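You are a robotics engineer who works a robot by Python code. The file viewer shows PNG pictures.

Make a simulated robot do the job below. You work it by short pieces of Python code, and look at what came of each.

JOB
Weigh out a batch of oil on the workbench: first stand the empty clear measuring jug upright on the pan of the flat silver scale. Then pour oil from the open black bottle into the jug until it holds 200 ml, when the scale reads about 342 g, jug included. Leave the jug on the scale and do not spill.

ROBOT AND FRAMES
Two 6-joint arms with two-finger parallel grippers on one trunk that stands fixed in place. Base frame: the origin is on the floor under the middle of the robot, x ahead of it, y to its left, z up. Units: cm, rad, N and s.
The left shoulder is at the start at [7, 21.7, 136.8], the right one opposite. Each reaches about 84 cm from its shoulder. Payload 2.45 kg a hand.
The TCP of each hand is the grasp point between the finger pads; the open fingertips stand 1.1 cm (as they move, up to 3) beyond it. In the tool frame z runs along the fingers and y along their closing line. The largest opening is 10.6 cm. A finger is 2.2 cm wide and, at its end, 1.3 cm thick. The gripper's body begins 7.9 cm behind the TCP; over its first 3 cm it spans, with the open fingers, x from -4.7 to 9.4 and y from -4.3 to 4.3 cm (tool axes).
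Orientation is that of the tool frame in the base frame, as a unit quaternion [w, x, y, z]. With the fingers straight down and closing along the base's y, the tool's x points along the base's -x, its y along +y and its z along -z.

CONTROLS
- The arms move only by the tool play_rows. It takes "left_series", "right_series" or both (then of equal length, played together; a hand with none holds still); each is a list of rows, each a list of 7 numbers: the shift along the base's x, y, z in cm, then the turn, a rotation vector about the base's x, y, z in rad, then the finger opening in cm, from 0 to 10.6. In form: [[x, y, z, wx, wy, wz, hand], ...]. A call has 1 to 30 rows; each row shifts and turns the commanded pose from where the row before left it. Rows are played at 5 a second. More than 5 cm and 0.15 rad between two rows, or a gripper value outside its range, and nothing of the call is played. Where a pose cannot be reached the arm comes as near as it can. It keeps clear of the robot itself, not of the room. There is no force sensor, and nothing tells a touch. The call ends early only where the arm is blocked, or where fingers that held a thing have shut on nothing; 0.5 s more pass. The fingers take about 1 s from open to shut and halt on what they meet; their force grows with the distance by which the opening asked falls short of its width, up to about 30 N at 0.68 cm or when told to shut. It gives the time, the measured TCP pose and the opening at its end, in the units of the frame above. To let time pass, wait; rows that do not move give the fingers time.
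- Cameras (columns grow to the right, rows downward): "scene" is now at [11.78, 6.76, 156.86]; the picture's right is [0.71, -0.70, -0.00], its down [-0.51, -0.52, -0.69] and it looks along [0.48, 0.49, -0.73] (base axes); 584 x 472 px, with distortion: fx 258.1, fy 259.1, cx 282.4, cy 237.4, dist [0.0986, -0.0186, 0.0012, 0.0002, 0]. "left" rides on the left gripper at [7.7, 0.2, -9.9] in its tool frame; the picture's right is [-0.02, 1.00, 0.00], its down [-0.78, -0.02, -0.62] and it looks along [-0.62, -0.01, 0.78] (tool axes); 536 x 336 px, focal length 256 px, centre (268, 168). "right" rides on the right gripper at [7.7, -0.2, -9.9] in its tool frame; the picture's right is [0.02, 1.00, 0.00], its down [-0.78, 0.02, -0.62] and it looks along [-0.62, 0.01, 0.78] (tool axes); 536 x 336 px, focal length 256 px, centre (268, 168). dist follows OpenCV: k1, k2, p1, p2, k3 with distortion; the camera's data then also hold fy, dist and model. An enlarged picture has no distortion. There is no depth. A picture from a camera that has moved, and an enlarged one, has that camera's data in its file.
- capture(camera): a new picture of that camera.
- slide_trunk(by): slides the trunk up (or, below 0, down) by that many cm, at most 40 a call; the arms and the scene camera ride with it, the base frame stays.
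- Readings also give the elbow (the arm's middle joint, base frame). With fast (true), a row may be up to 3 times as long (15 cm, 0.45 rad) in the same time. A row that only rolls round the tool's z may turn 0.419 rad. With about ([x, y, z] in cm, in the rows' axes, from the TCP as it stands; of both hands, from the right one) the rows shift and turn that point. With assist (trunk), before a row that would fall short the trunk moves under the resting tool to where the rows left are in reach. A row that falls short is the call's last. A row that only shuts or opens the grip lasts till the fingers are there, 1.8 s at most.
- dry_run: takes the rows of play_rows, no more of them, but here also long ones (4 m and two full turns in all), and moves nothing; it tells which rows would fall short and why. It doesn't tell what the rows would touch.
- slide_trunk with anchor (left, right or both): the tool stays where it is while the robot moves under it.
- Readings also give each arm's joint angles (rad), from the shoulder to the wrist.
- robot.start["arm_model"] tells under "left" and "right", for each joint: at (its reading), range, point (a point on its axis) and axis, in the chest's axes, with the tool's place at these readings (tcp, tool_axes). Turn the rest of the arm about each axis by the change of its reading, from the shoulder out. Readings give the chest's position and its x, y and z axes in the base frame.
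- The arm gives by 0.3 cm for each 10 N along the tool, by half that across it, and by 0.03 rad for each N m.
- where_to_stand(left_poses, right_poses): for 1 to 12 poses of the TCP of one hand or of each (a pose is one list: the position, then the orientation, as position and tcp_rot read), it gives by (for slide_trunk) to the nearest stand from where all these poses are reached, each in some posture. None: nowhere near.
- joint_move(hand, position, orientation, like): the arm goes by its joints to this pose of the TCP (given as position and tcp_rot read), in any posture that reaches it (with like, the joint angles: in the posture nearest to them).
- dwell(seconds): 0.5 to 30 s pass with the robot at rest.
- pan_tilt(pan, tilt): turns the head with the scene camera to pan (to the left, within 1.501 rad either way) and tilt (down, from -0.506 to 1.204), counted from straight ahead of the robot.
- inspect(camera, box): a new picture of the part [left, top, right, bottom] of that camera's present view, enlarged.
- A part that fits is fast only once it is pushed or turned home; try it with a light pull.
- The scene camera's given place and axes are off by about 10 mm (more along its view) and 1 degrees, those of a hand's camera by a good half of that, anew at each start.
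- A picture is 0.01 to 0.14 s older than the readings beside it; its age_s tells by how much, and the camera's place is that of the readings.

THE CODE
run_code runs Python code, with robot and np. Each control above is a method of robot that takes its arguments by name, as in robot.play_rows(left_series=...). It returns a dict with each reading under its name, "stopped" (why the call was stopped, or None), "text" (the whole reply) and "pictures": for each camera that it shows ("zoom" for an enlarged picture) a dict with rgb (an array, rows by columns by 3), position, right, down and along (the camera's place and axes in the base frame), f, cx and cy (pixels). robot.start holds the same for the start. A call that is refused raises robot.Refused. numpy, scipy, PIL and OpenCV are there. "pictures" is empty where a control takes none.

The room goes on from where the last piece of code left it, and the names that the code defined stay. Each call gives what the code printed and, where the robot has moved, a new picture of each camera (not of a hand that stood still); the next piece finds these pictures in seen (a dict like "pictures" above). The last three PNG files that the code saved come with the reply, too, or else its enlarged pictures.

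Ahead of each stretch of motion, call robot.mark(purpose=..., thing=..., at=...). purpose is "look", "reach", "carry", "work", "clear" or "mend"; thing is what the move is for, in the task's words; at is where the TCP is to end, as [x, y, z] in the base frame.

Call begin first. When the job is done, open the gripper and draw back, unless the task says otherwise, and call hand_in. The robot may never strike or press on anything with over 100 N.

Request:
begin()

```text
The code runs in /workdir/runs/start0.
clock: 0.0
left_position: [32.77, 50.87, 146.49]
left_tcp_rot: [0.0, 0.0, 1.0, 0.0]
left_gripper_width: 10.62
left_joint angles: [0.356, 2.196, 0.0, 1.48, 2.164, -1.976, -0.082]
left_elbow: [3.9, 45.86, 154.16]
right_position: [60.82, 1.81, 136.2]
right_tcp_rot: [-0.003, 0.0, 1.0, -0.001]
right_gripper_width: 10.59
right_joint angles: [1.936, -0.386, 0.0, 0.026, 0.145, -1.936, 0.414]
right_elbow: [31.69, -10.55, 149.19]
trunk travel left (down, up): [-84.0, 10.0]
chest position: [0.38, 0.36, 136.78]
chest axes: [[1.0, 0.0, -0.0027], [0.0, 1.0, -0.002], [0.0027, 0.002, 1.0]]
head pan, tilt: [0.792, 0.81]
at 0 s; pictures: scene, right, left
```

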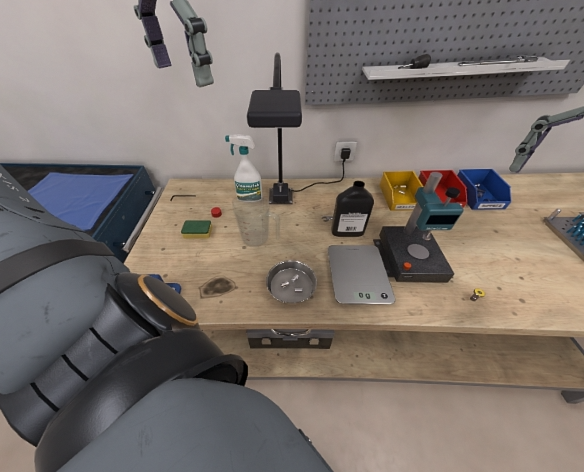

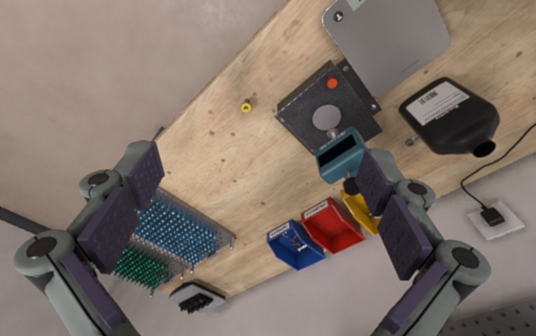

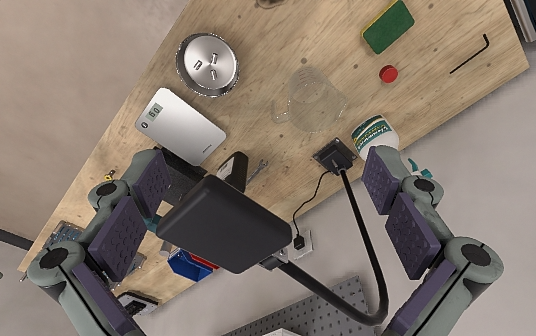

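```python
import json
s=robot.start
print(s.keys())
for k,p in s['pictures'].items():
    print(k,{a:b for a,b in p.items() if a!='rgb'})
print(s['arm_model'])
from PIL import Image
r=robot.inspect(camera='scene',box=[200,120,420,320])
print(r['text'])
print({a:b for a,b in r['pictures']['zoom'].items() if a!='rgb'}, r['pictures']['zoom']['rgb'].shape)
```

```text
dict_keys(['stopped', 'text', 'clock', 'left_position', 'left_tcp_rot', 'left_gripper_width', 'left_joint angles', 'left_elbow', 'right_position', 'right_tcp_rot', 'right_gripper_width', 'right_joint angles', 'right_elbow', 'trunk travel left (down, up)', 'chest position', 'chest axes', 'head pan, tilt', 'pictures', 'arm_model'])
scene {'position': array([ 11.78,   6.76, 156.86]), 'right': array([ 7.119e-01, -7.023e-01, -5.000e-04]), 'down': array([-0.5107, -0.5171, -0.6869]), 'along': array([ 0.4821,  0.4892, -0.7268]), 'f': 258.1, 'cx': 282.4, 'cy': 237.4, 'fy': 259.1, 'dist': array([ 0.0986, -0.0186,  0.0012,  0.0002,  0.    ]), 'model': 'radial', 'age_s': 0.026}
right {'position': array([ 53.19,   1.69, 146.25]), 'right': array([-0.0215,  0.9998, -0.0028]), 'down': array([0.7862, 0.0186, 0.6177]), 'along': array([ 0.6176,  0.0112, -0.7864]), 'f': 255.7, 'cx': 268.0, 'cy': 168.0, 'age_s': 0.016}
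left {'position': array([ 25.09,  51.1 , 156.36]), 'right': array([ 2.150e-02,  9.998e-01, -7.000e-04]), 'down': array([ 0.7839, -0.0165,  0.6206]), 'along': array([ 0.6205, -0.0139, -0.7841]), 'f': 255.7, 'cx': 268.0, 'cy': 168.0, 'age_s': 0.043}
{'left': {'at': [0.35605, 2.19597, 0.0, 1.47952, 2.16421, -1.97624, -0.08151], 'range': [[-1.15192, 2.96706], [-0.40143, 2.56563], [0.0, 0.0], [0.03491, 2.51327], [-2.86234, 2.86234], [-2.00713, 0.95993], [-3.00197, 3.00197]], 'point': [[6.63, 14.49, 0.09], [6.63, 21.39, 0.11], [4.79, 28.62, 5.01], [3.28, 45.49, 17.5], [11.85, 48.63, 23.15], [31.88, 50.24, 31.91], [31.91, 50.26, 26.41]], 'axis': [[0.0, -1.0, -0.002], [0.9363, -0.0007, 0.3511], [0.0, 0.0, 0.0], [0.2847, 0.5867, -0.7581], [-0.9137, -0.0732, -0.3998], [0.0812, -0.9967, -0.0032], [-0.0055, -0.0037, 1.0]], 'slides': [False, False, False, False, False, False, False], 'tcp': [32.0, 50.31, 10.21], 'tool_axes': [[-1.0, 0.0003, -0.0055], [0.0002, 1.0, 0.0037], [0.0055, 0.0037, -1.0]]}, 'right': {'at': [1.93627, -0.38502, 0.0, 0.02618, 0.14451, -1.93592, 0.41364], 'range': [[-1.15192, 2.96706], [-0.40143, 2.56563], [0.0, 0.0], [0.03491, 2.51327], [-2.86234, 2.86234], [-2.00713, 0.95993], [-3.00197, 3.00197]], 'point': [[6.63, -15.04, 0.03], [6.63, -21.94, 0.02], [14.35, -18.59, 3.0], [31.29, -10.79, 12.73], [41.25, -6.89, 13.7], [59.99, 1.33, 21.56], [59.99, 1.34, 16.06]], 'axis': [[0.0, -1.0, -0.002], [0.36, 0.0019, -0.9329], [0.0, 0.0, 0.0], [0.3505, -0.927, 0.1334], [0.8549, 0.3748, 0.3586], [0.4019, -0.9157, -0.0011], [0.0011, 0.0017, -1.0]], 'slides': [False, False, False, False, False, False, False], 'tcp': [60.01, 1.37, -0.14], 'tool_axes': [[-1.0, 0.0001, -0.0011], [0.0001, 1.0, 0.0017], [0.0011, 0.0017, -1.0]]}}
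2.42 times; it has an f, cx and cy of its own
{'position': array([ 11.78,   6.76, 156.86]), 'right': array([ 7.119e-01, -7.023e-01, -5.000e-04]), 'down': array([-0.5107, -0.5171, -0.6869]), 'along': array([ 0.4821,  0.4892, -0.7268]), 'f': 624.8, 'cx': 228.2, 'cy': 277.9, 'age_s': 0.026} (475, 584, 3)
at 0 s; pictures: 002_zoom.png
```

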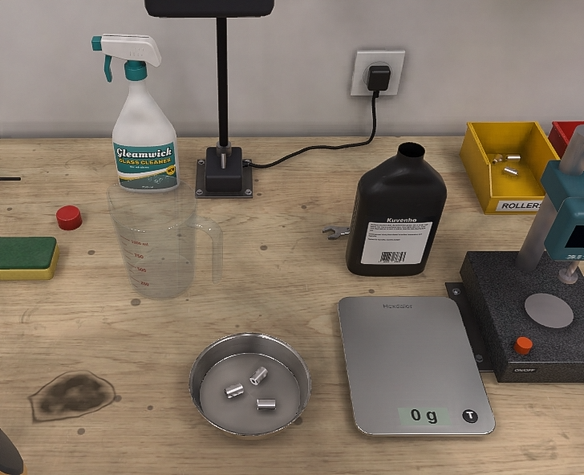

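```python
Z={}
def zoom(name,cam,box):
    r=robot.inspect(camera=cam,box=box)
    p=r['pictures']['zoom'];Z[name]=p
    print(name,p['rgb'].shape,p['f'],p['cx'],p['cy'])
    return p
def show(name,p,scale=2):
    im=Image.fromarray(p['rgb']); im=im.resize((im.width*scale,im.height*scale),Image.LANCZOS); im.save(name+'.png')
show('a',zoom('s_jug','scene',[220,180,300,255]))
show('b',zoom('s_bot','scene',[315,170,395,245]))
show('c',zoom('l_jug','left',[260,55,370,145]))
```

```text
s_jug (475, 584, 3) 1646.1 433.6 363.1
s_bot (475, 584, 3) 1651.2 -165.4 426.3
l_jug (336, 536, 3) 954.4 92.5 421.9
at 0 s; pictures: a.png, b.png, c.png
```

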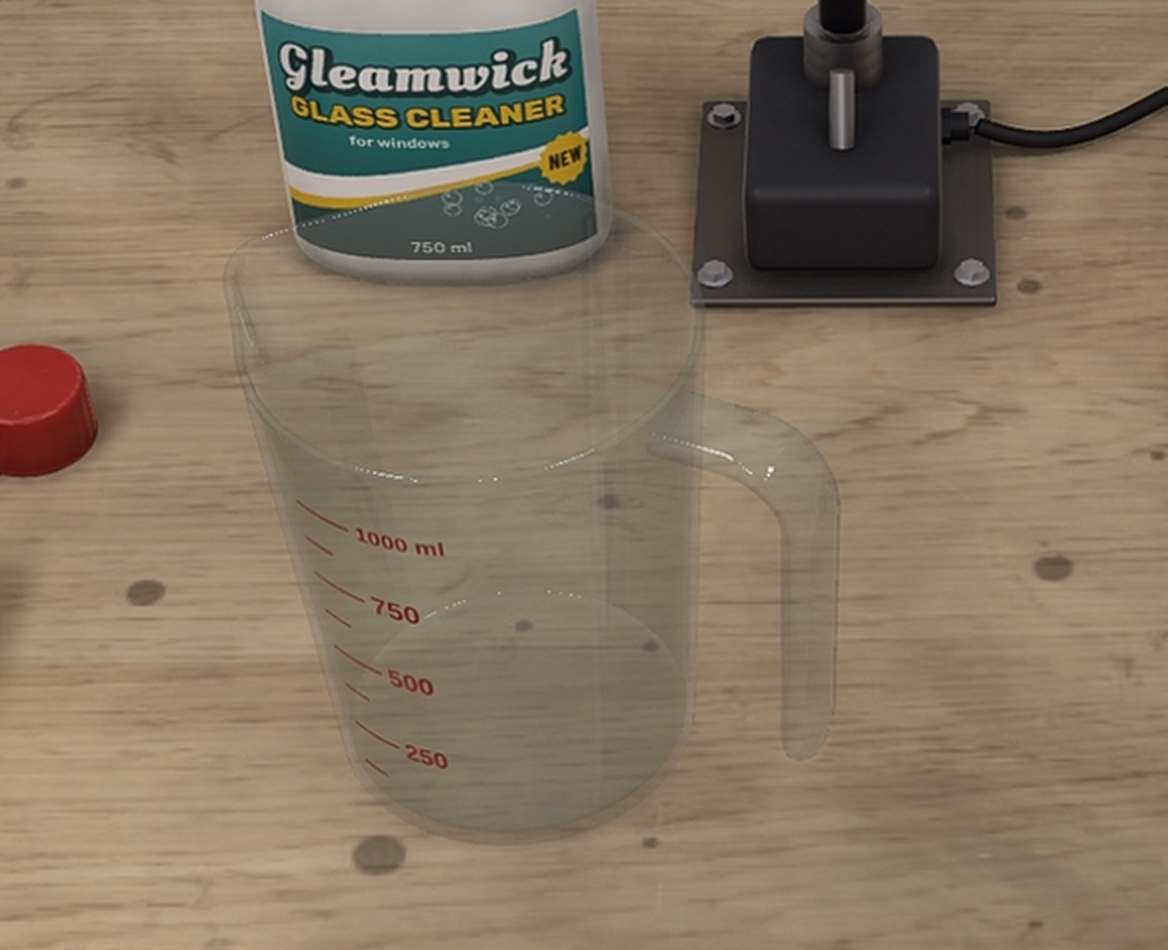

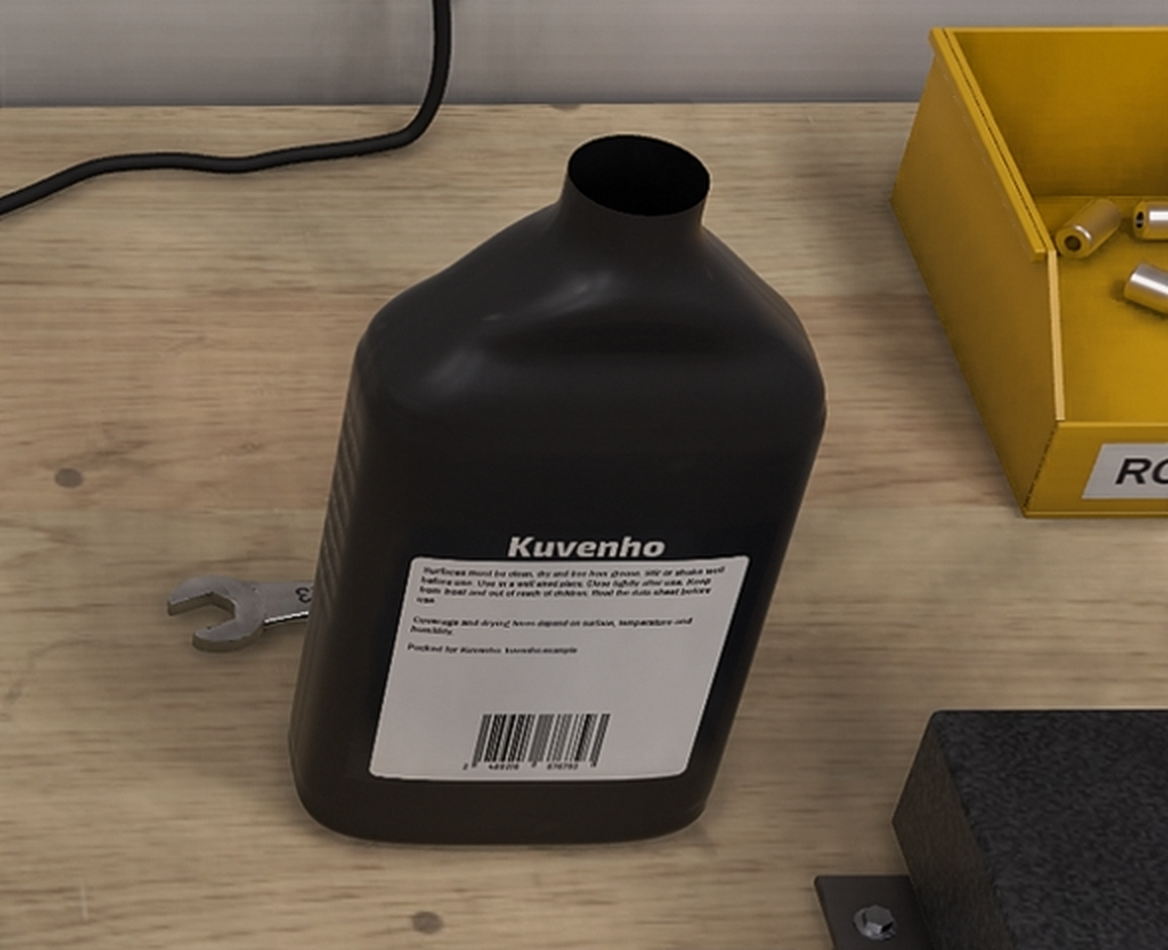

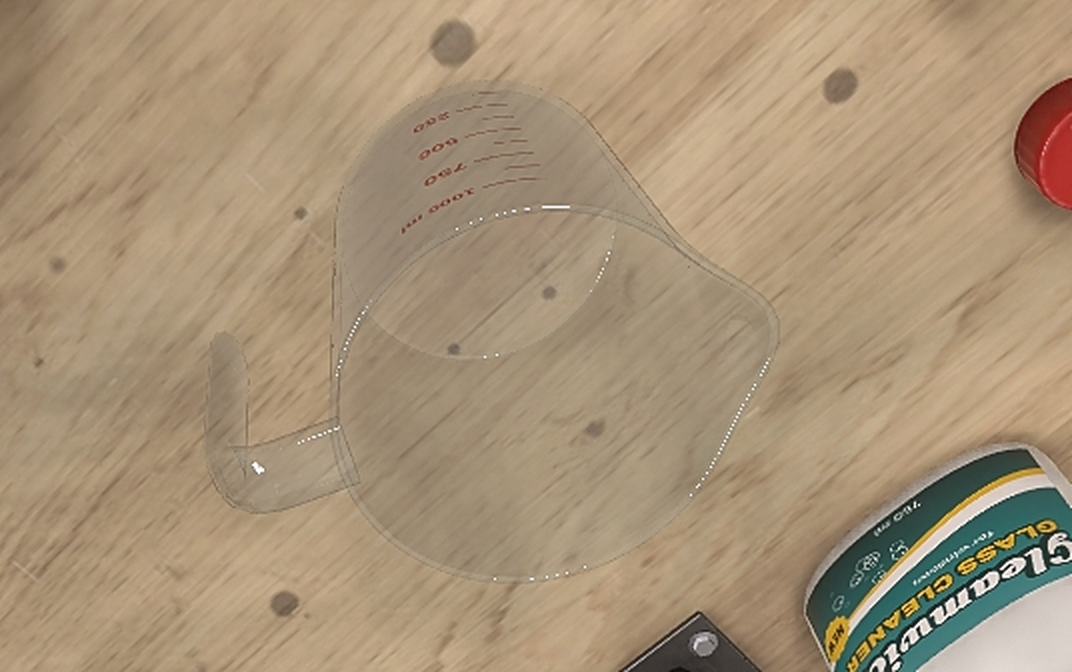

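```python
show('a',zoom('s_scale','scene',[315,225,465,320]))
show('b',zoom('r_bot','right',[310,0,536,170]))
show('c',zoom('l_scale','left',[120,70,290,195]))
```

```text
s_scale (475, 584, 3) 1053.8 -131.5 96.6
r_bot (336, 536, 3) 505.3 6.3 332.0
l_scale (336, 536, 3) 687.2 437.3 263.4
at 0 s; pictures: a.png, b.png, c.png
```

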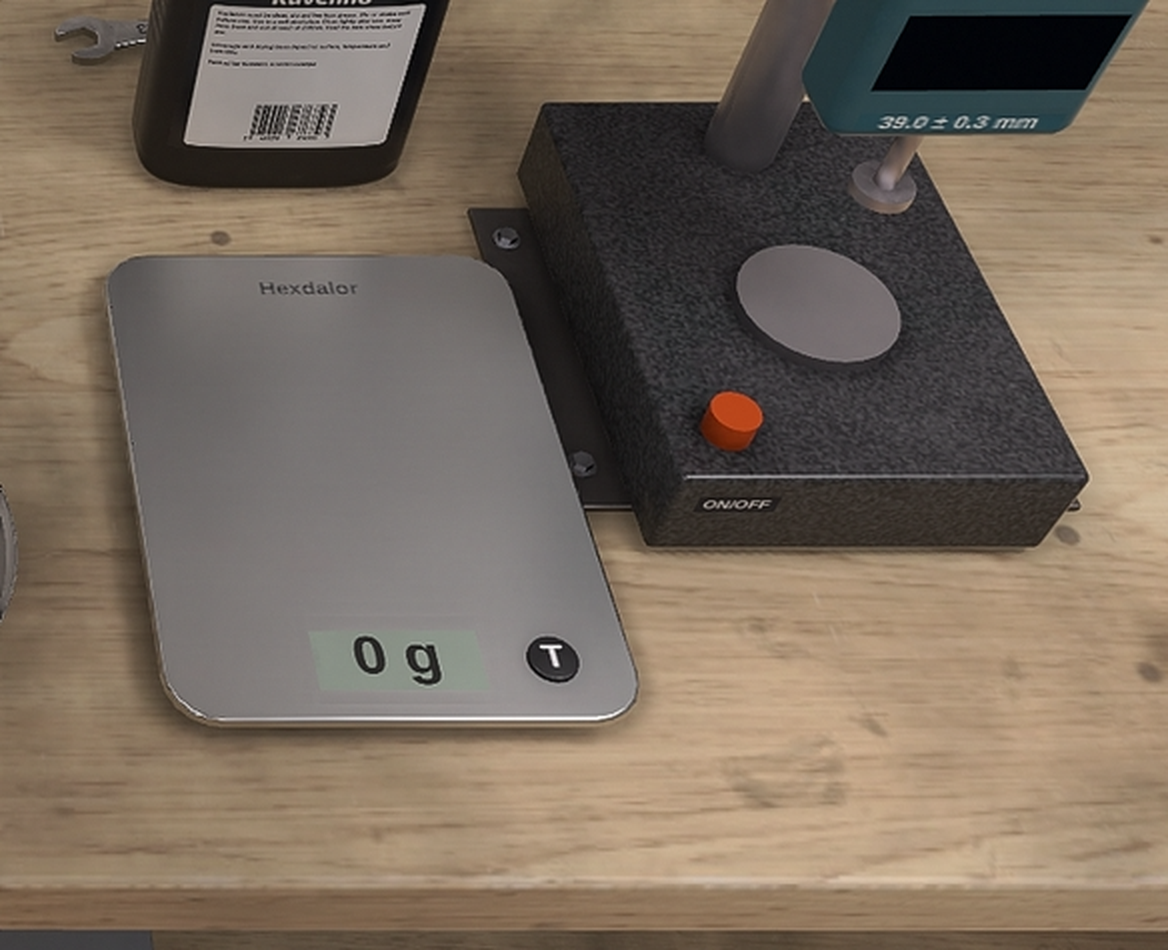

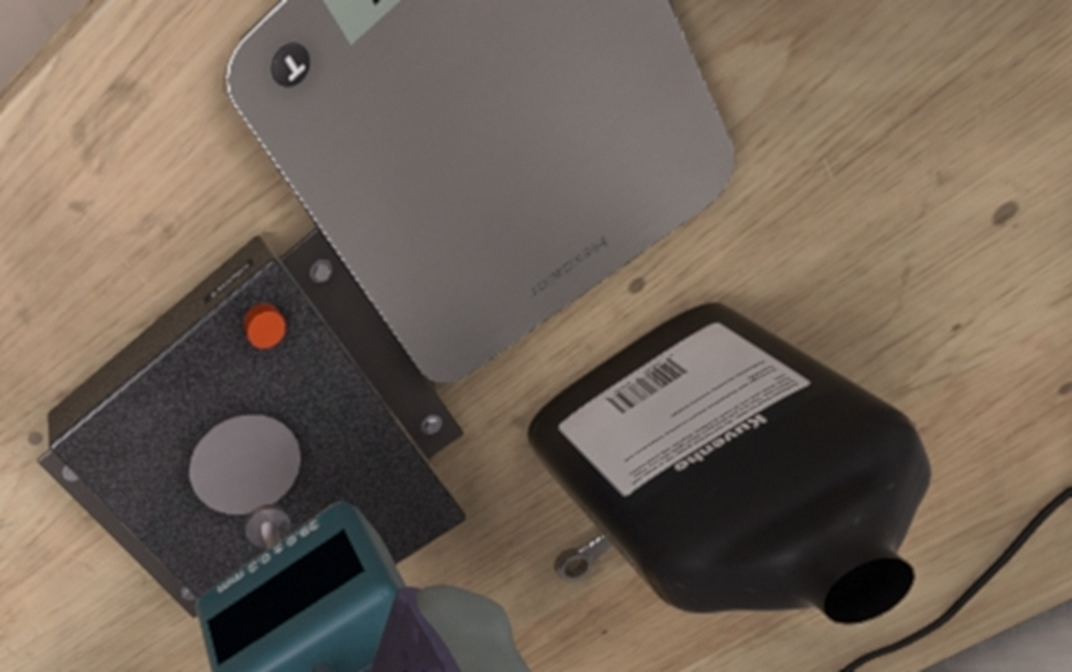

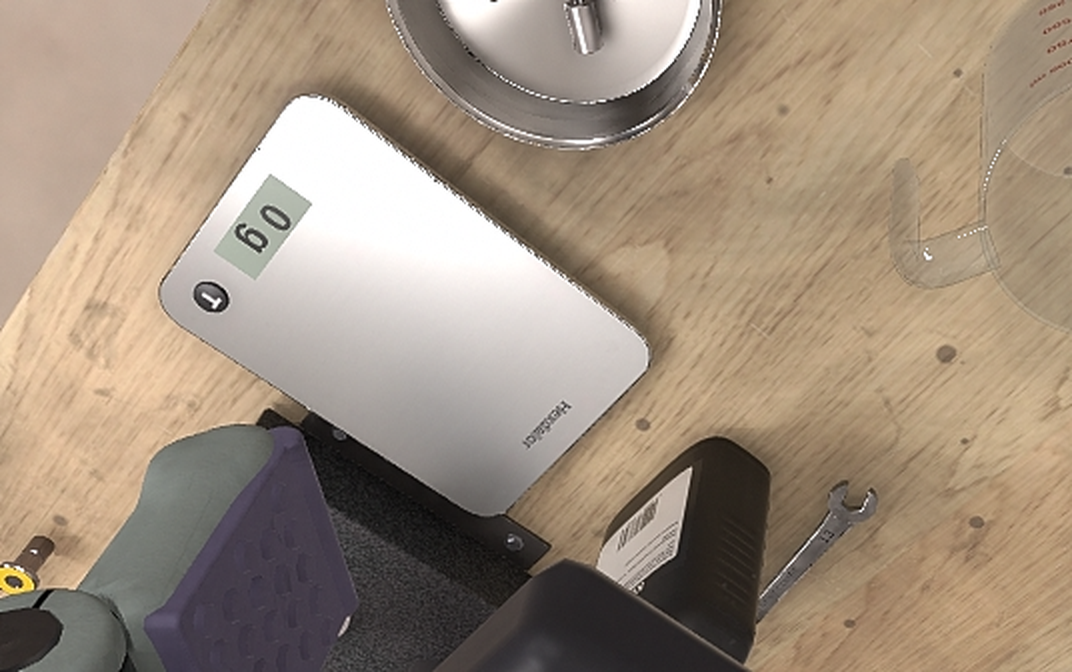

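```python
import cv2
from scipy.spatial.transform import Rotation as R
from scipy.optimize import least_squares
np.set_printoptions(precision=2,suppress=True,linewidth=160)
def ray(p,u,v):
    if 'dist' in p and p.get('dist') is not None:
        K=np.array([[p['f'],0,p['cx']],[0,p['fy'],p['cy']],[0,0,1]])
        x,y=cv2.undistortPoints(np.array([[[u,v]]],float),K,np.array(p['dist']))[0,0]
    else:
        x=(u-p['cx'])/p['f'];y=(v-p['cy'])/p['f']
    d=p['along']+x*p['right']+y*p['down']
    return np.array(p['position'],float),d/np.linalg.norm(d)
def proj(p,X):
    X=np.atleast_2d(X)-p['position']
    z=X@p['along'];x=X@p['right']/z;y=X@p['down']/z
    if p.get('dist') is not None:
        k1,k2,p1,p2,k3=p['dist'];r2=x*x+y*y;m=1+k1*r2+k2*r2*r2
        x,y=x*m+2*p1*x*y+p2*(r2+2*x*x),y*m+p1*(r2+2*y*y)+2*p2*x*y
        return np.c_[p['cx']+p['f']*x,p['cy']+p['fy']*y]
    return np.c_[p['cx']+p['f']*x,p['cy']+p['f']*y]
def tri(rs):
    A=np.zeros((3,3));b=np.zeros(3)
    for o,d in rs:
        M=np.eye(3)-np.outer(d,d);A+=M;b+=M@o
    X=np.linalg.solve(A,b)
    return X,[np.linalg.norm(np.cross(X-o,d)) for o,d in rs]
def onz(p,u,v,z):
    o,d=ray(p,u,v);return o+d*(z-o[2])/d[2]
def r2(n,u,v): return ray(Z[n],u/2,v/2)
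obs={
'knot1':[('s_jug',379,854),('l_jug',452,42)],
'knot2':[('s_jug',146,592),('l_jug',840,86)],
'knot3':[('s_jug',1053,567),('l_jug',285,603),('r_bot',1005,212)],
'knot4':[('s_jug',650,843),('l_jug',300,213)],
'knot5':[('s_jug',523,626),('l_jug',549,293)],
'knot6':[('s_scale',221,238),('l_scale',643,425),('r_bot',637,286)],
'T':[('s_scale',553,657),('l_scale',210,298),('r_bot',291,66)],
'bolt':[('s_scale',507,237),('l_scale',514,542),('r_bot',431,424)],
'bolt2':[('s_scale',584,463),('r_bot',321,271)],
'btn':[('s_scale',736,411),('r_bot',265,330)],
'mouth':[('s_bot',638,175),('r_bot',869,590)],
'lampbolt':[('s_jug',714,271),('l_jug',704,643)],
'handle_end':[('s_jug',803,755),('l_jug',225,336)],
'lab_bl':[('s_bot',370,775),('r_bot',718,323),('l_scale',694,466)],
'lab_br':[('s_bot',686,775),('r_bot',559,425)],
'lab_tl':[('s_bot',412,559),('r_bot',810,383)],
'lab_tr':[('s_bot',749,557),('r_bot',626,496)],
'knot7':[('s_scale',1068,535),('r_bot',35,438)],
'disp_tr':[('s_scale',476,630),('r_bot',351,44),('l_scale',255,278)],
}
for k,o in obs.items():
    X,e=tri([r2(*a) for a in o]);print(k,X,np.array(e))
```

```text
knot1 [44.71 59.89 87.06] [0.11 0.11]
knot2 [46.75 73.93 86.21] [0.11 0.11]
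knot3 [66.21 54.28 88.48] [0.63 0.02 0.61]
knot4 [50.45 54.72 87.21] [0. 0.]
knot5 [53.86 64.23 86.73] [0.03 0.03]
knot6 [70.55 36.35 88.68] [0.46 0.09 0.42]
T [60.23 14.71 91.11] [0.22 0.13 0.17]
bolt [78.92 27.22 89.11] [0.24 0.11 0.18]
bolt2 [70.01 18.59 89.45] [0.19 0.19]
btn [71.46 14.84 94.79] [0.08 0.08]
mouth [ 76.61  38.68 109.6 ] [0.49 0.49]
lampbolt [69.27 72.27 87.13] [0.12 0.12]
handle_end [53.73 51.89 90.51] [0.03 0.03]
lab_bl [71.44 39.59 91.69] [0.53 0.48 0.09]
lab_br [77.58 33.31 91.6 ] [0.37 0.37]
lab_tl [71.53 39.79 99.47] [0.49 0.49]
lab_tr [77.88 33.58 99.38] [0.4 0.4]
knot7 [80.6   3.58 88.86] [0.08 0.08]
disp_tr [59.29 17.33 90.93] [0.27 0.22 0.07]
at 0 s; pictures: none, as the robot has not moved
```

```python
camof=lambda n:{'s':'scene','l':'left','r':'right'}[n[0]]
def corr(p,d):
    # d: 3 shift (camera axes), 3 rot (camera axes)
    A=np.c_[p['right'],p['down'],p['along']]
    U,_,Vt=np.linalg.svd(A);A=U@Vt
    A2=A@R.from_rotvec(d[3:]).as_matrix()
    q=dict(p);q['position']=p['position']+A@d[:3];q['right'],q['down'],q['along']=A2.T
    return q
def bundle(obs,plane,extra=None):
    names=list(obs)
    X0=np.array([tri([r2(*a) for a in obs[k]])[0] for k in names])
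    cams=['scene','left','right']
    sig={'scene':np.r_[.6,.6,1.0,[.012]*3],'left':np.r_[.35,.35,.55,[.007]*3],'right':np.r_[.35,.35,.55,[.007]*3]}
    def res(x):
        D={c:x[6*i:6*i+6] for i,c in enumerate(cams)};zt=x[18];X=x[19:].reshape(-1,3)
        out=[D[c]/sig[c] for c in cams]
        cache={}
        for k,Xk in zip(names,X):
            for n,u,v in obs[k]:
                if n not in cache: cache[n]=corr(Z[n],D[camof(n)])
                out.append((proj(cache[n],Xk)[0]-[u/2,v/2])/0.8)
            if plane(k): out.append([(Xk[2]-zt)/0.05])
        return np.concatenate(out)
    x0=np.r_[np.zeros(18),88,X0.ravel()]
    sol=least_squares(res,x0,loss='soft_l1',f_scale=2)
    x=sol.x
    cov=np.linalg.pinv(sol.jac.T@sol.jac)
    print('cost',sol.cost,'zt',x[18],'+-',cov[18,18]**.5)
    return {c:x[6*i:6*i+6] for i,c in enumerate(cams)},x[18],dict(zip(names,x[19:].reshape(-1,3)))
obs['knot8']=[('s_jug',651,646),('l_jug',454,349)]
obs['knot9']=[('s_jug',610,501),('l_jug',595,428)]
obs['knot10']=[('s_bot',68,478),('l_scale',976,522),('r_bot',1066,388)]
obs['knot3'].append(('l_scale',946,354))
obs['knot7'].append(('l_scale',60,521))
D,zt,P=bundle(obs,lambda k:k.startswith('knot'))
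for c in D: print(c,D[c][:3],np.degrees(D[c][3:]))
for k in P: print(k,P[k])
```

```text
cost 400.00457209890686 zt 89.27456850489985 +- 0.8241314628300688
scene [-0.25 -0.26 -1.23] [ 0.41 -0.24  0.7 ]
left [-0.1   0.05  0.02] [0.04 0.15 0.19]
right [ 0.06 -0.08  0.43] [ 0.24  0.2  -0.06]
knot1 [44.01 59.82 89.29]
knot2 [45.78 73.14 89.28]
knot3 [65.85 54.37 89.21]
knot4 [49.65 54.77 89.27]
knot5 [52.84 63.9  89.27]
knot6 [70.22 36.51 89.24]
T [60.11 14.95 91.09]
bolt [78.65 27.44 89.45]
bolt2 [69.77 18.78 89.76]
btn [71.15 14.97 95.23]
mouth [ 76.33  38.57 110.17]
lampbolt [67.79 71.57 89.88]
handle_end [52.96 51.99 92.37]
lab_bl [71.22 39.79 92.02]
lab_br [77.19 33.36 92.21]
lab_tl [71.34 39.89 99.92]
lab_tr [ 77.45  33.51 100.04]
knot7 [79.97  3.75 89.3 ]
disp_tr [59.17 17.57 90.99]
knot8 [54.94 60.56 89.27]
knot9 [58.31 66.16 89.27]
knot10 [77.72 56.32 89.33]
at 0 s; pictures: none, as the robot has not moved
```

```python
for k in obs:
    print(k,[ (n,(proj(corr(Z[n],D[camof(n)]),P[k])[0]-[u/2,v/2]).round(1).tolist()) for n,u,v in obs[k]])
```

```text
knot1 [('s_jug', [0.2, 0.5]), ('l_jug', [0.5, 0.1])]
knot2 [('s_jug', [-0.1, 0.3]), ('l_jug', [0.1, 0.3])]
knot3 [('s_jug', [1.1, -0.5]), ('l_jug', [-0.3, 0.4]), ('r_bot', [1.6, -1.8]), ('l_scale', [0.1, 0.0])]
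knot4 [('s_jug', [0.5, -0.3]), ('l_jug', [0.2, -0.7])]
knot5 [('s_jug', [0.3, -0.3]), ('l_jug', [0.1, -0.5])]
knot6 [('s_scale', [0.5, -1.1]), ('l_scale', [-0.7, -0.1]), ('r_bot', [0.6, -0.6])]
T [('s_scale', [-0.0, -0.6]), ('l_scale', [-0.2, -1.3]), ('r_bot', [-0.3, 0.3])]
bolt [('s_scale', [0.1, 0.6]), ('l_scale', [-0.2, -0.2]), ('r_bot', [0.8, 0.9])]
bolt2 [('s_scale', [0.0, 0.0]), ('r_bot', [0.0, 0.0])]
btn [('s_scale', [0.3, 0.4]), ('r_bot', [0.6, 0.2])]
mouth [('s_bot', [0.0, 0.1]), ('r_bot', [0.1, 0.2])]
lampbolt [('s_jug', [-0.4, 0.4]), ('l_jug', [-0.2, 0.7])]
handle_end [('s_jug', [-0.5, 0.3]), ('l_jug', [-0.2, 0.7])]
lab_bl [('s_bot', [0.1, -0.5]), ('r_bot', [-0.5, -0.5]), ('l_scale', [0.2, -0.4])]
lab_br [('s_bot', [0.0, 0.0]), ('r_bot', [0.0, 0.0])]
lab_tl [('s_bot', [-0.1, -0.2]), ('r_bot', [-0.3, -0.3])]
lab_tr [('s_bot', [-0.0, -0.1]), ('r_bot', [-0.1, -0.1])]
knot7 [('s_scale', [0.4, 1.9]), ('r_bot', [0.2, -1.0]), ('l_scale', [42.7, 21.4])]
disp_tr [('s_scale', [-0.8, -0.3]), ('r_bot', [-0.6, 0.4]), ('l_scale', [-0.6, -0.2])]
knot8 [('s_jug', [0.1, -0.3]), ('l_jug', [-0.1, -0.3])]
knot9 [('s_jug', [-0.2, 0.1]), ('l_jug', [-0.1, 0.2])]
knot10 [('s_bot', [-2.0, 0.2]), ('l_scale', [-0.1, -1.2]), ('r_bot', [-74.6, 16.8])]
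at 0 s; pictures: none, as the robot has not moved
```

```python
obs['knot7']=obs['knot7'][:2];obs['knot10']=obs['knot10'][:2]
D,zt,P=bundle(obs,lambda k:k.startswith('knot'))
for c in D: print(c,D[c][:3],np.degrees(D[c][3:]))
for k in P: print(k,P[k])
show('a',zoom('s_gauge','scene',[370,150,520,310]))
show('b',zoom('r_gauge','right',[200,50,400,260]))
show('c',zoom('s_lamp','scene',[200,40,360,210]))
```

```text
cost 8.729982736133278 zt 89.45732815846505 +- 0.8011115069226004
scene [-0.31 -0.26 -1.09] [ 0.42 -0.05  0.59]
left [-0.07  0.06  0.13] [-0.02 -0.15  0.23]
right [ 0.01 -0.08  0.3 ] [ 0.02  0.29 -0.45]
knot1 [44.12 59.49 89.47]
knot2 [45.89 72.73 89.45]
knot3 [65.78 54.01 89.45]
knot4 [49.73 54.45 89.46]
knot5 [52.91 63.53 89.45]
knot6 [70.15 36.26 89.46]
T [60.09 14.76 91.41]
bolt [78.4  27.17 89.95]
bolt2 [69.73 18.61 90.09]
btn [71.12 14.84 95.51]
mouth [ 75.93  38.21 110.59]
lampbolt [67.75 71.08 90.15]
handle_end [53.01 51.68 92.56]
lab_bl [71.02 39.45 92.46]
lab_br [76.91 33.03 92.73]
lab_tl [ 71.05  39.51 100.37]
lab_tr [ 77.13  33.2  100.52]
knot7 [80.26  3.7  89.46]
disp_tr [59.15 17.37 91.29]
knot8 [55.   60.2  89.45]
knot9 [58.36 65.77 89.46]
knot10 [77.91 55.96 89.47]
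s_gauge (475, 584, 3) 784.0 -177.6 259.3
r_gauge (336, 536, 3) 409.0 216.8 188.8
s_lamp (475, 584, 3) 760.6 298.9 554.5
at 0 s; pictures: a.png, b.png, c.png
```

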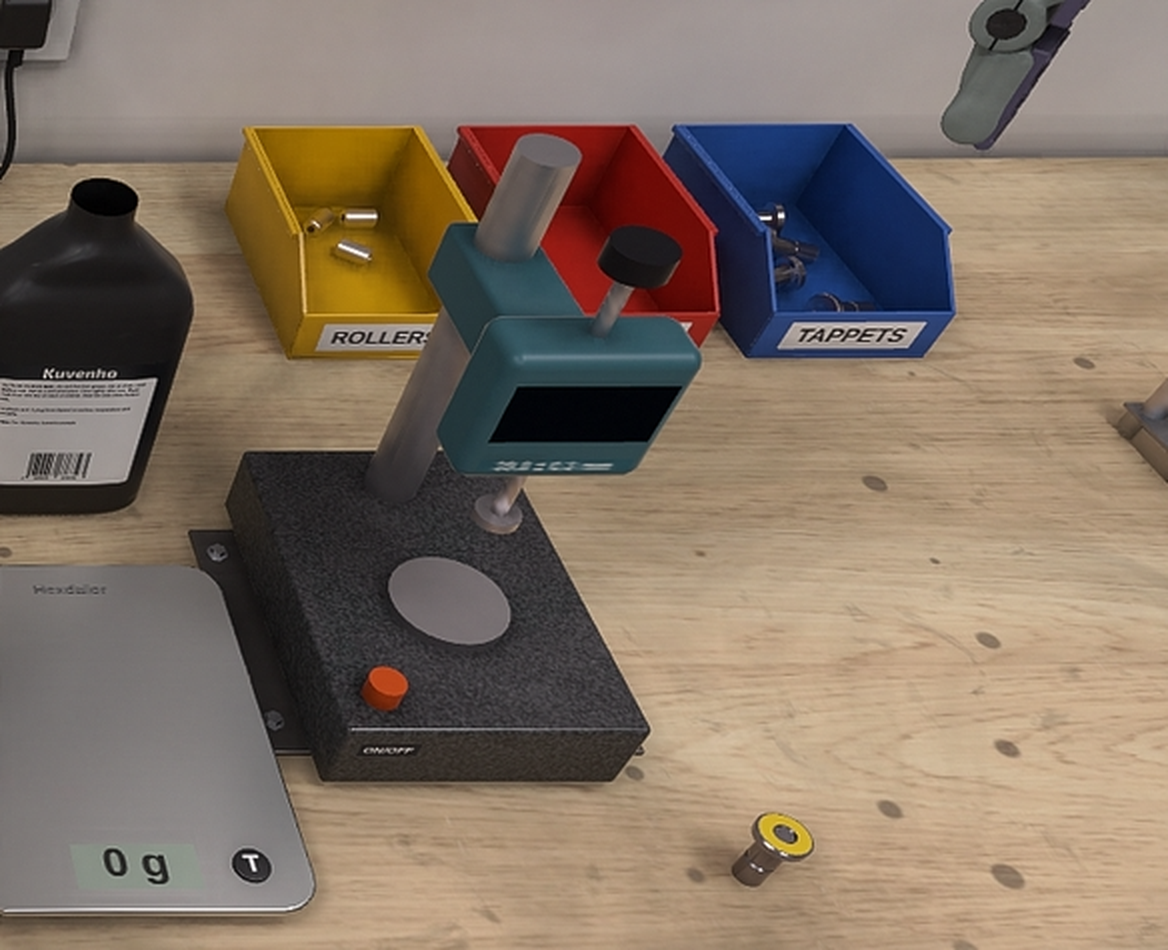

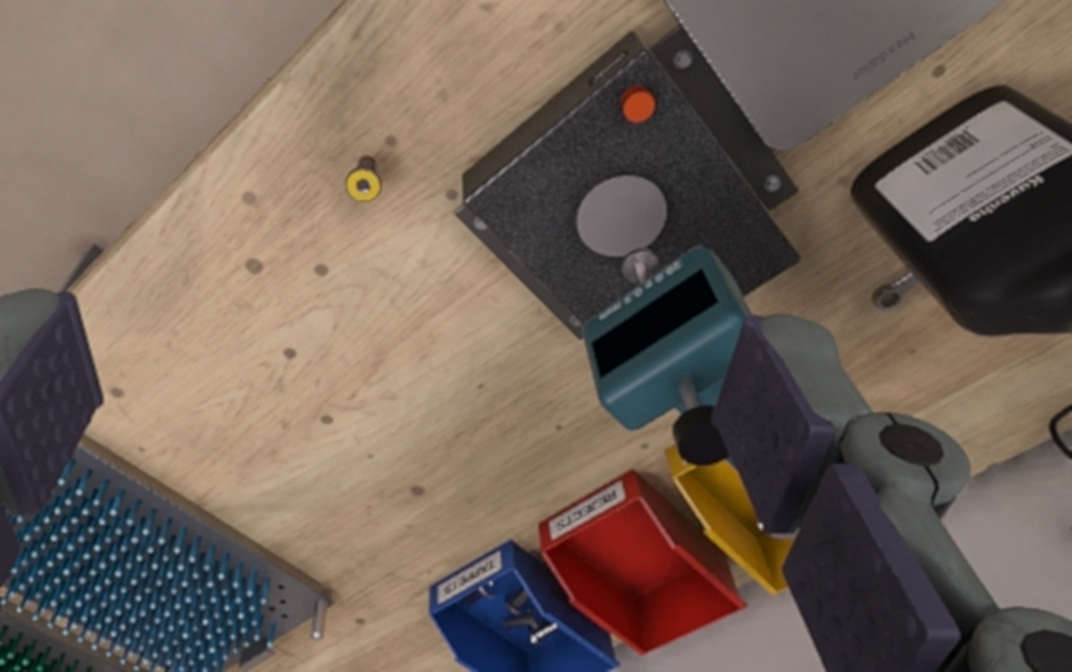

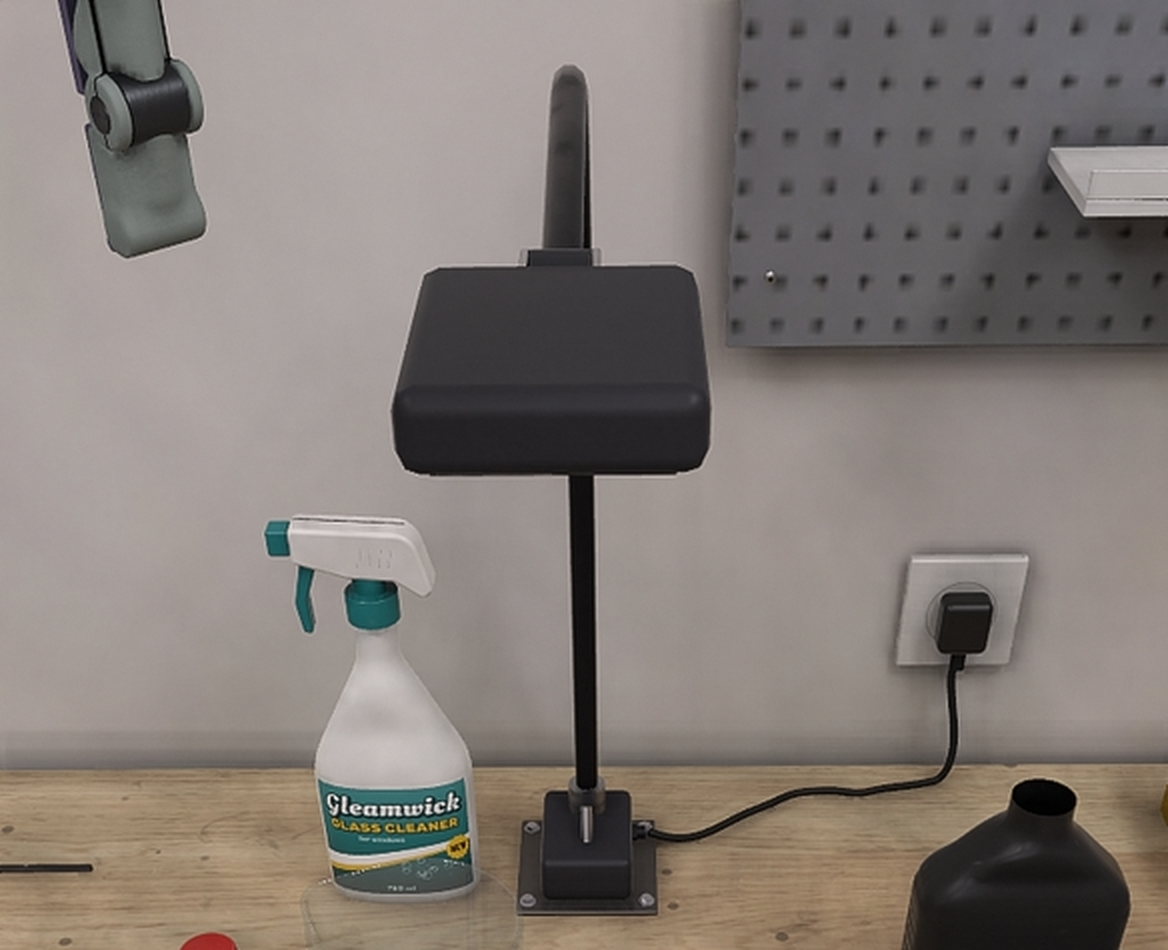

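```python
obs['knot11']=[('s_gauge',1008,876),('r_gauge',254,266)]
obs['knot12']=[('s_gauge',889,809),('r_gauge',321,270)]
obs['knot13']=[('s_gauge',1007,748),('r_gauge',290,353)]
obs['knot14']=[('s_gauge',988,640),('r_gauge',327,420)]
obs['knot15']=[('s_gauge',874,484),('r_gauge',417,490)]
for k in ['knot11','knot12','knot13','knot14','knot15']:
    print(k,[onz(corr(Z[n],D[camof(n)]),u/2,v/2,zt) for n,u,v in obs[k]])
show('a',zoom('l_lamp','left',[130,140,440,336]))
show('b',zoom('l_all','left',[160,0,430,170]))
show('c',zoom('s_all','scene',[170,190,340,340]))
```

```text
knot11 [array([ 86.93, -11.68,  89.46]), array([ 86.87, -11.73,  89.46])]
knot12 [array([87.08, -6.31, 89.46]), array([87.06, -6.43, 89.46])]
knot13 [array([95.51, -9.48, 89.46]), array([95.38, -9.53, 89.46])]
knot14 [array([103.01,  -6.66,  89.46]), array([102.91,  -6.73,  89.46])]
knot15 [array([111.94,   1.81,  89.46]), array([111.76,   1.67,  89.46])]
l_lamp (336, 536, 3) 438.3 238.9 48.0
l_all (336, 536, 3) 505.3 214.6 332.0
s_all (475, 584, 3) 830.8 377.4 151.2
at 0 s; pictures: a.png, b.png, c.png
```

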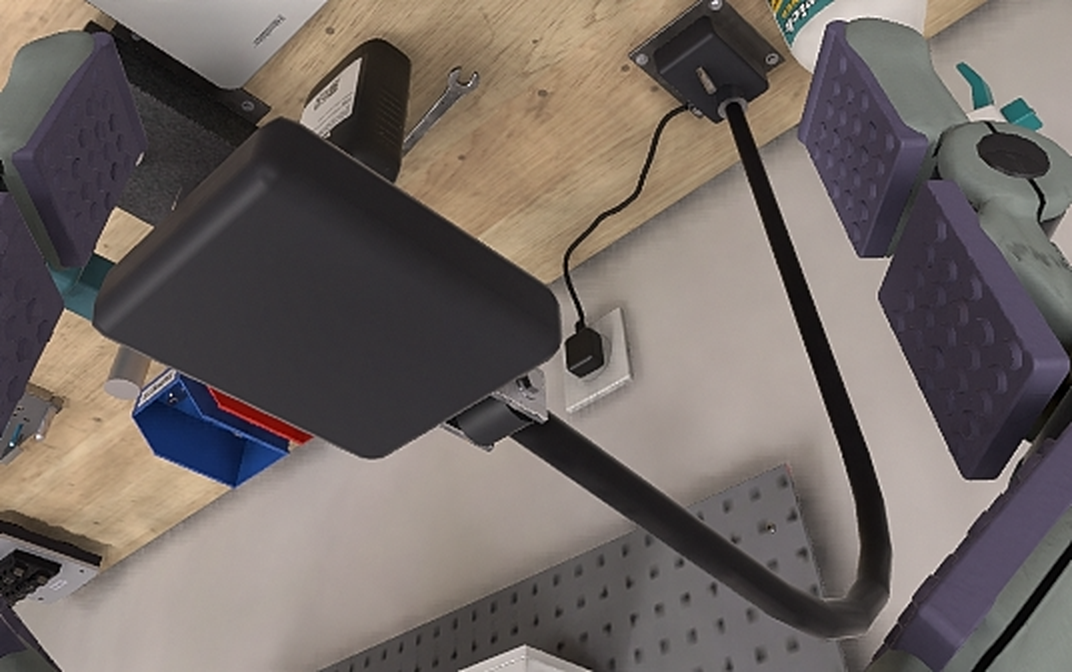

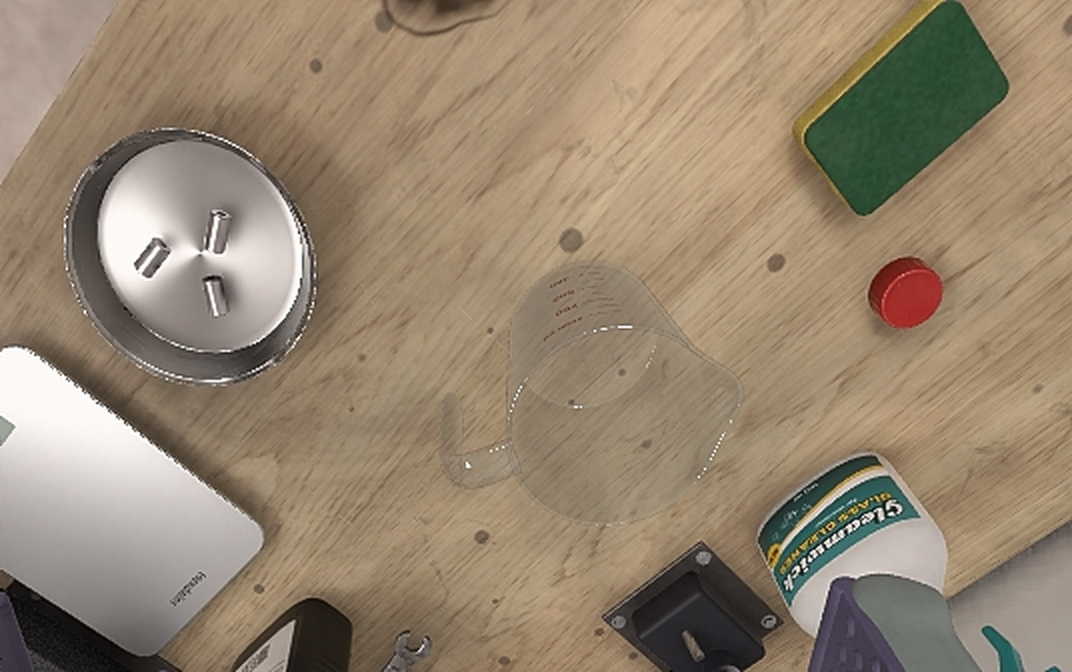

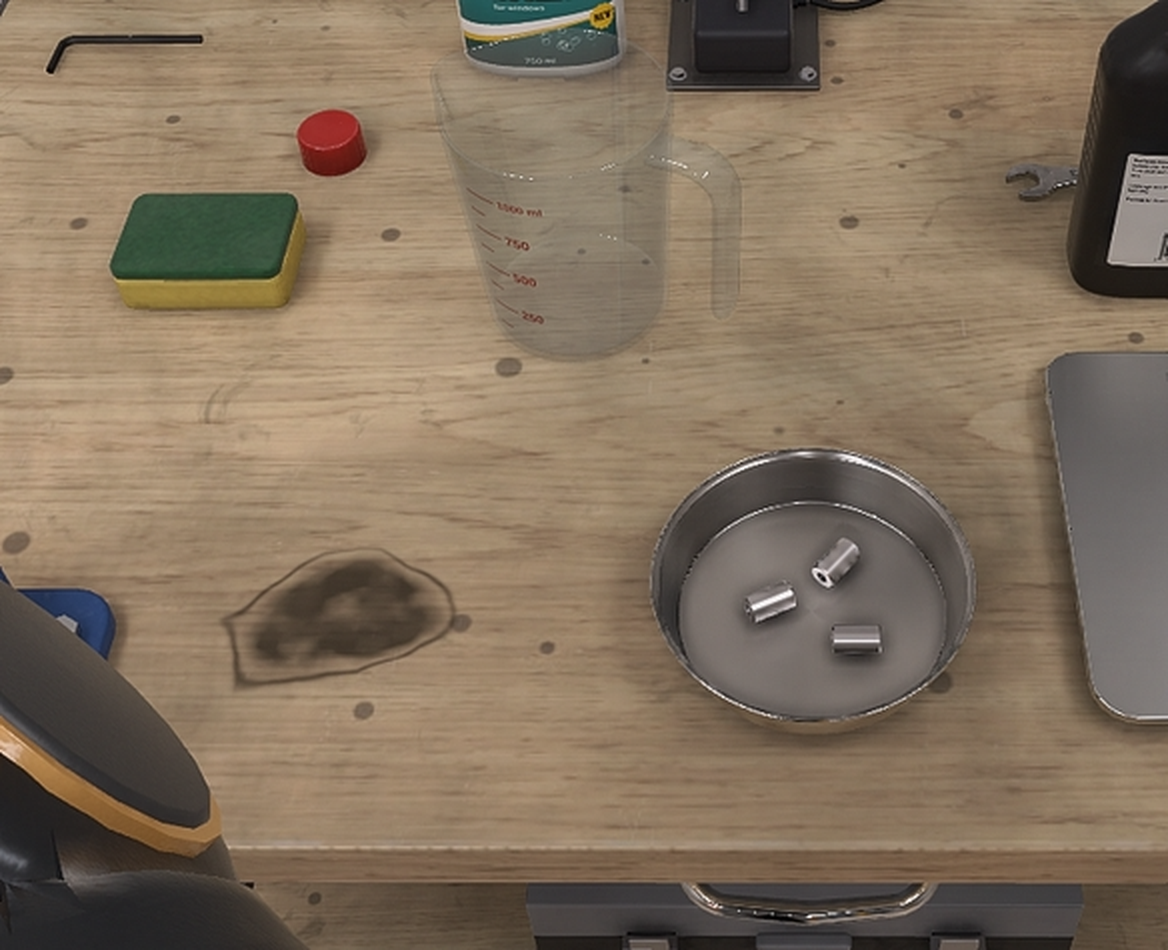

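```python
obs['knot16']=[('s_all',547,647),('l_all',316,66)]
obs['knot17']=[('s_all',461,623),('l_all',383,22)]
obs['knot18']=[('s_all',173,119),('l_all',1038,389)]
obs['screw']=[('s_lamp',770,276),('l_lamp',771,527)]
obs['pegc']=[('s_lamp',726,347),('l_lamp',787,464)]
D,zt,P=bundle(obs,lambda k:k.startswith('knot'))
for c in D: print(c,D[c][:3],np.degrees(D[c][3:]))
C=lambda n:corr(Z[n],D[camof(n)])
def T(*o):
    X,e=tri([ray(C(n),u/2,v/2) for n,u,v in o]);return X,np.array(e)
def O(n,u,v,z): return onz(C(n),u/2,v/2,z)
for k in P: 
    if not k.startswith('knot'): print(k,P[k])
print('lamp FL top',T(('s_lamp',405,398),('l_lamp',268,175)))
print('lamp FR top',T(('s_lamp',700,398),('l_lamp',105,305)))
print('lamp BR top',T(('s_lamp',688,270),('l_lamp',372,455)))
print('lamp BL top',T(('s_lamp',432,272),('l_lamp',553,345)))
print('lamp FL bot',T(('s_lamp',405,468),('l_lamp',283,121)))
print('gauge head FR top',T(('s_gauge',697,352),('r_gauge',632,424)))
print('gauge disp TR',T(('s_gauge',682,387),('r_gauge',601,376)))
print('gauge disp TL',T(('s_gauge',518,387),('r_gauge',718,301)))
print('gauge disp BL',T(('s_gauge',490,442),('r_gauge',703,270)))
print('gauge knob',T(('s_gauge',645,245),('r_gauge',703,440)))
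print('gauge col',T(('s_gauge',548,150),('l_lamp',123,388)))
print('edge',O('s_all',240,850,zt),O('s_all',1160,852,zt),O('s_scale',1160,888,zt))
zs=P['disp_tr'][2]
print('scale',[O('s_scale',u,v,zs) for u,v in [(104,256),(503,256),(650,720),(170,720),(308,630),(492,690)]])
```

```text
cost 253.0669980513054 zt 89.41104659595406 +- 0.721438746623583
scene [-0.4  -0.24 -1.05] [0.49 0.04 0.61]
left [-0.08  0.1   0.1 ] [-0.09 -0.06  0.25]
right [ 0.01 -0.1   0.35] [-0.14  0.33 -0.44]
T [60.25 14.81 91.32]
bolt [78.61 27.24 89.89]
bolt2 [69.92 18.66 90.  ]
btn [71.29 14.88 95.44]
mouth [ 76.03  38.25 110.62]
lampbolt [67.99 71.25 90.07]
handle_end [53.15 51.77 92.53]
lab_bl [71.19 39.53 92.42]
lab_br [77.08 33.09 92.7 ]
lab_tl [ 71.19  39.57 100.36]
lab_tr [ 77.27  33.24 100.52]
disp_tr [59.31 17.42 91.2 ]
screw [ 89.85  70.68 126.  ]
pegc [ 88.57  72.77 121.78]
lamp FL top (array([ 41.13,  45.07, 139.29]), array([0.13, 0.13]))
lamp FR top (array([ 47.36,  38.69, 138.96]), array([0.21, 0.21]))
lamp BR top (array([ 55.35,  46.39, 139.35]), array([0.03, 0.03]))
lamp BL top (array([ 48.85,  52.83, 139.37]), array([0.03, 0.03]))
lamp FL bot (array([ 40.96,  45.14, 137.19]), array([0.18, 0.18]))
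gauge head FR top (array([ 81.25,  12.24, 113.3 ]), array([0.81, 0.81]))
gauge disp TR (array([ 79.86,  11.3 , 111.77]), array([0.01, 0.01]))
gauge disp TL (array([ 75.11,  16.44, 111.56]), array([0.01, 0.01]))
gauge disp BL (array([ 75.3 ,  16.52, 108.16]), array([0.09, 0.09]))
gauge knob (array([ 78.94,  15.12, 117.75]), array([0.14, 0.14]))
gauge col (array([ 85.37,  21.6 , 116.61]), array([0.02, 0.02]))
edge [18.24 46.07 89.41] [46.24 17.66 89.41] [68.02 -4.2  89.41]
scale [array([64.41, 38.46, 91.2 ]), array([76.27, 26.4 , 91.2 ]), array([60.41, 11.11, 91.2 ]), array([48.54, 23.11, 91.2 ]), array([55.04, 21.76, 91.2 ]), array([57.56, 15.69, 91.2 ])]
at 0 s; pictures: none, as the robot has not moved
```

```python
for k in list(obs):
    e=max(np.abs(proj(C(n),P[k])[0]-[u/2,v/2]).max() for n,u,v in obs[k])
    if e>4: print('drop',k,e); del obs[k]
D,zt,P=bundle(obs,lambda k:k.startswith('knot'))
for c in D: print(c,D[c][:3],np.degrees(D[c][3:]))
for k in P: 
    if not k.startswith('knot'): print(k,P[k])
def fitcircle(pts,x0,zfix=None):
    def res(x):
        z=x[2] if zfix is None else zfix
        return [np.linalg.norm(O(n,u,v,z)[:2]-x[:2])-x[3] for n,u,v in pts]
    s=least_squares(res,x0);return s.x,np.abs(s.fun).max()
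rim=[('s_jug',*p) for p in [(290,432),(360,470),(420,481),(495,479),(590,452),(660,405),(700,330),(680,260),(610,205),(545,188)]]+[('l_jug',*p) for p in [(555,207),(500,213),(455,229),(400,265),(365,305),(338,375),(345,460),(400,540),(495,579),(560,576),(640,540),(692,494)]]
print('rim',fitcircle(rim,[50,60,105,6]))
base=[('s_jug',*p) for p in [(430,617),(470,598),(530,592),(600,602)]]+[('l_jug',*p) for p in [(610,252),(592,290),(490,356),(430,352),(380,325)]]
print('inner base',fitcircle(base,[50,60,90,5]))
print('outer base',[O(n,u,v,zt) for n,u,v in [('s_jug',510,843),('s_jug',620,812),('s_jug',410,825),('l_jug',480,80),('l_jug',400,108),('l_jug',560,102)]])
print('spout',T(('s_jug',228,265),('l_jug',777,318)))
print('handle top root',T(('s_jug',655,435),('l_jug',338,428)))
bowl=[('s_all',*p) for p in [(810,450),(652,580),(975,590),(820,722),(700,487),(930,492),(700,680),(930,680)]]+[('l_all',*p) for p in [(170,129),(66,230),(315,270),(210,385),(280,180),(110,335)]]
print('bowl',fitcircle(bowl,[45,35,95,7]))
print('mouth',fitcircle([('s_bot',567,168),('s_bot',710,182),('s_bot',630,134),('s_bot',648,215),('r_bot',824,605),('r_bot',913,575),('r_bot',885,556),('r_bot',850,623)],[76,38,110,2]))
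```

```text
drop knot18 73.2544915838348
cost 10.166458676719254 zt 89.57901760680636 +- 0.7185553013377465
scene [-0.24 -0.33 -1.1 ] [ 0.38 -0.08  0.61]
left [-0.05  0.07  0.12] [-0.02 -0.21  0.22]
right [-0.01 -0.13  0.29] [-0.03  0.36 -0.49]
T [60.06 14.74 91.52]
bolt [78.32 27.14 90.08]
bolt2 [69.68 18.59 90.2 ]
btn [71.06 14.82 95.62]
mouth [ 75.8   38.12 110.72]
lampbolt [67.68 70.98 90.27]
handle_end [52.98 51.62 92.67]
lab_bl [70.94 39.39 92.58]
lab_br [76.82 32.98 92.86]
lab_tl [ 70.96  39.44 100.51]
lab_tr [ 77.02  33.13 100.65]
disp_tr [59.12 17.35 91.4 ]
screw [ 89.56  70.48 126.  ]
pegc [ 88.26  72.54 121.81]
rim (array([ 50.28,  60.65, 104.09,   5.93]), np.float64(0.12162208277417808))
inner base (array([50.39, 60.71, 89.91,  4.8 ]), np.float64(0.07986684464327443))
outer base [array([46.94, 57.16, 89.58]), array([49.87, 55.84, 89.58]), array([45.42, 59.67, 89.58]), array([45.34, 60.43, 89.58]), array([46.2 , 57.76, 89.58]), array([46.14, 63.2 , 89.58])]
spout (array([ 47.79,  67.46, 103.79]), array([0.14, 0.14]))
handle top root (array([ 51.36,  54.92, 103.2 ]), array([0.01, 0.01]))
bowl (array([43.9 , 36.21, 93.53,  7.45]), np.float64(0.22651971811448224))
mouth (array([ 75.82,  38.11, 110.73,   1.69]), np.float64(0.0811920275480742))
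at 0 s; pictures: none, as the robot has not moved
```

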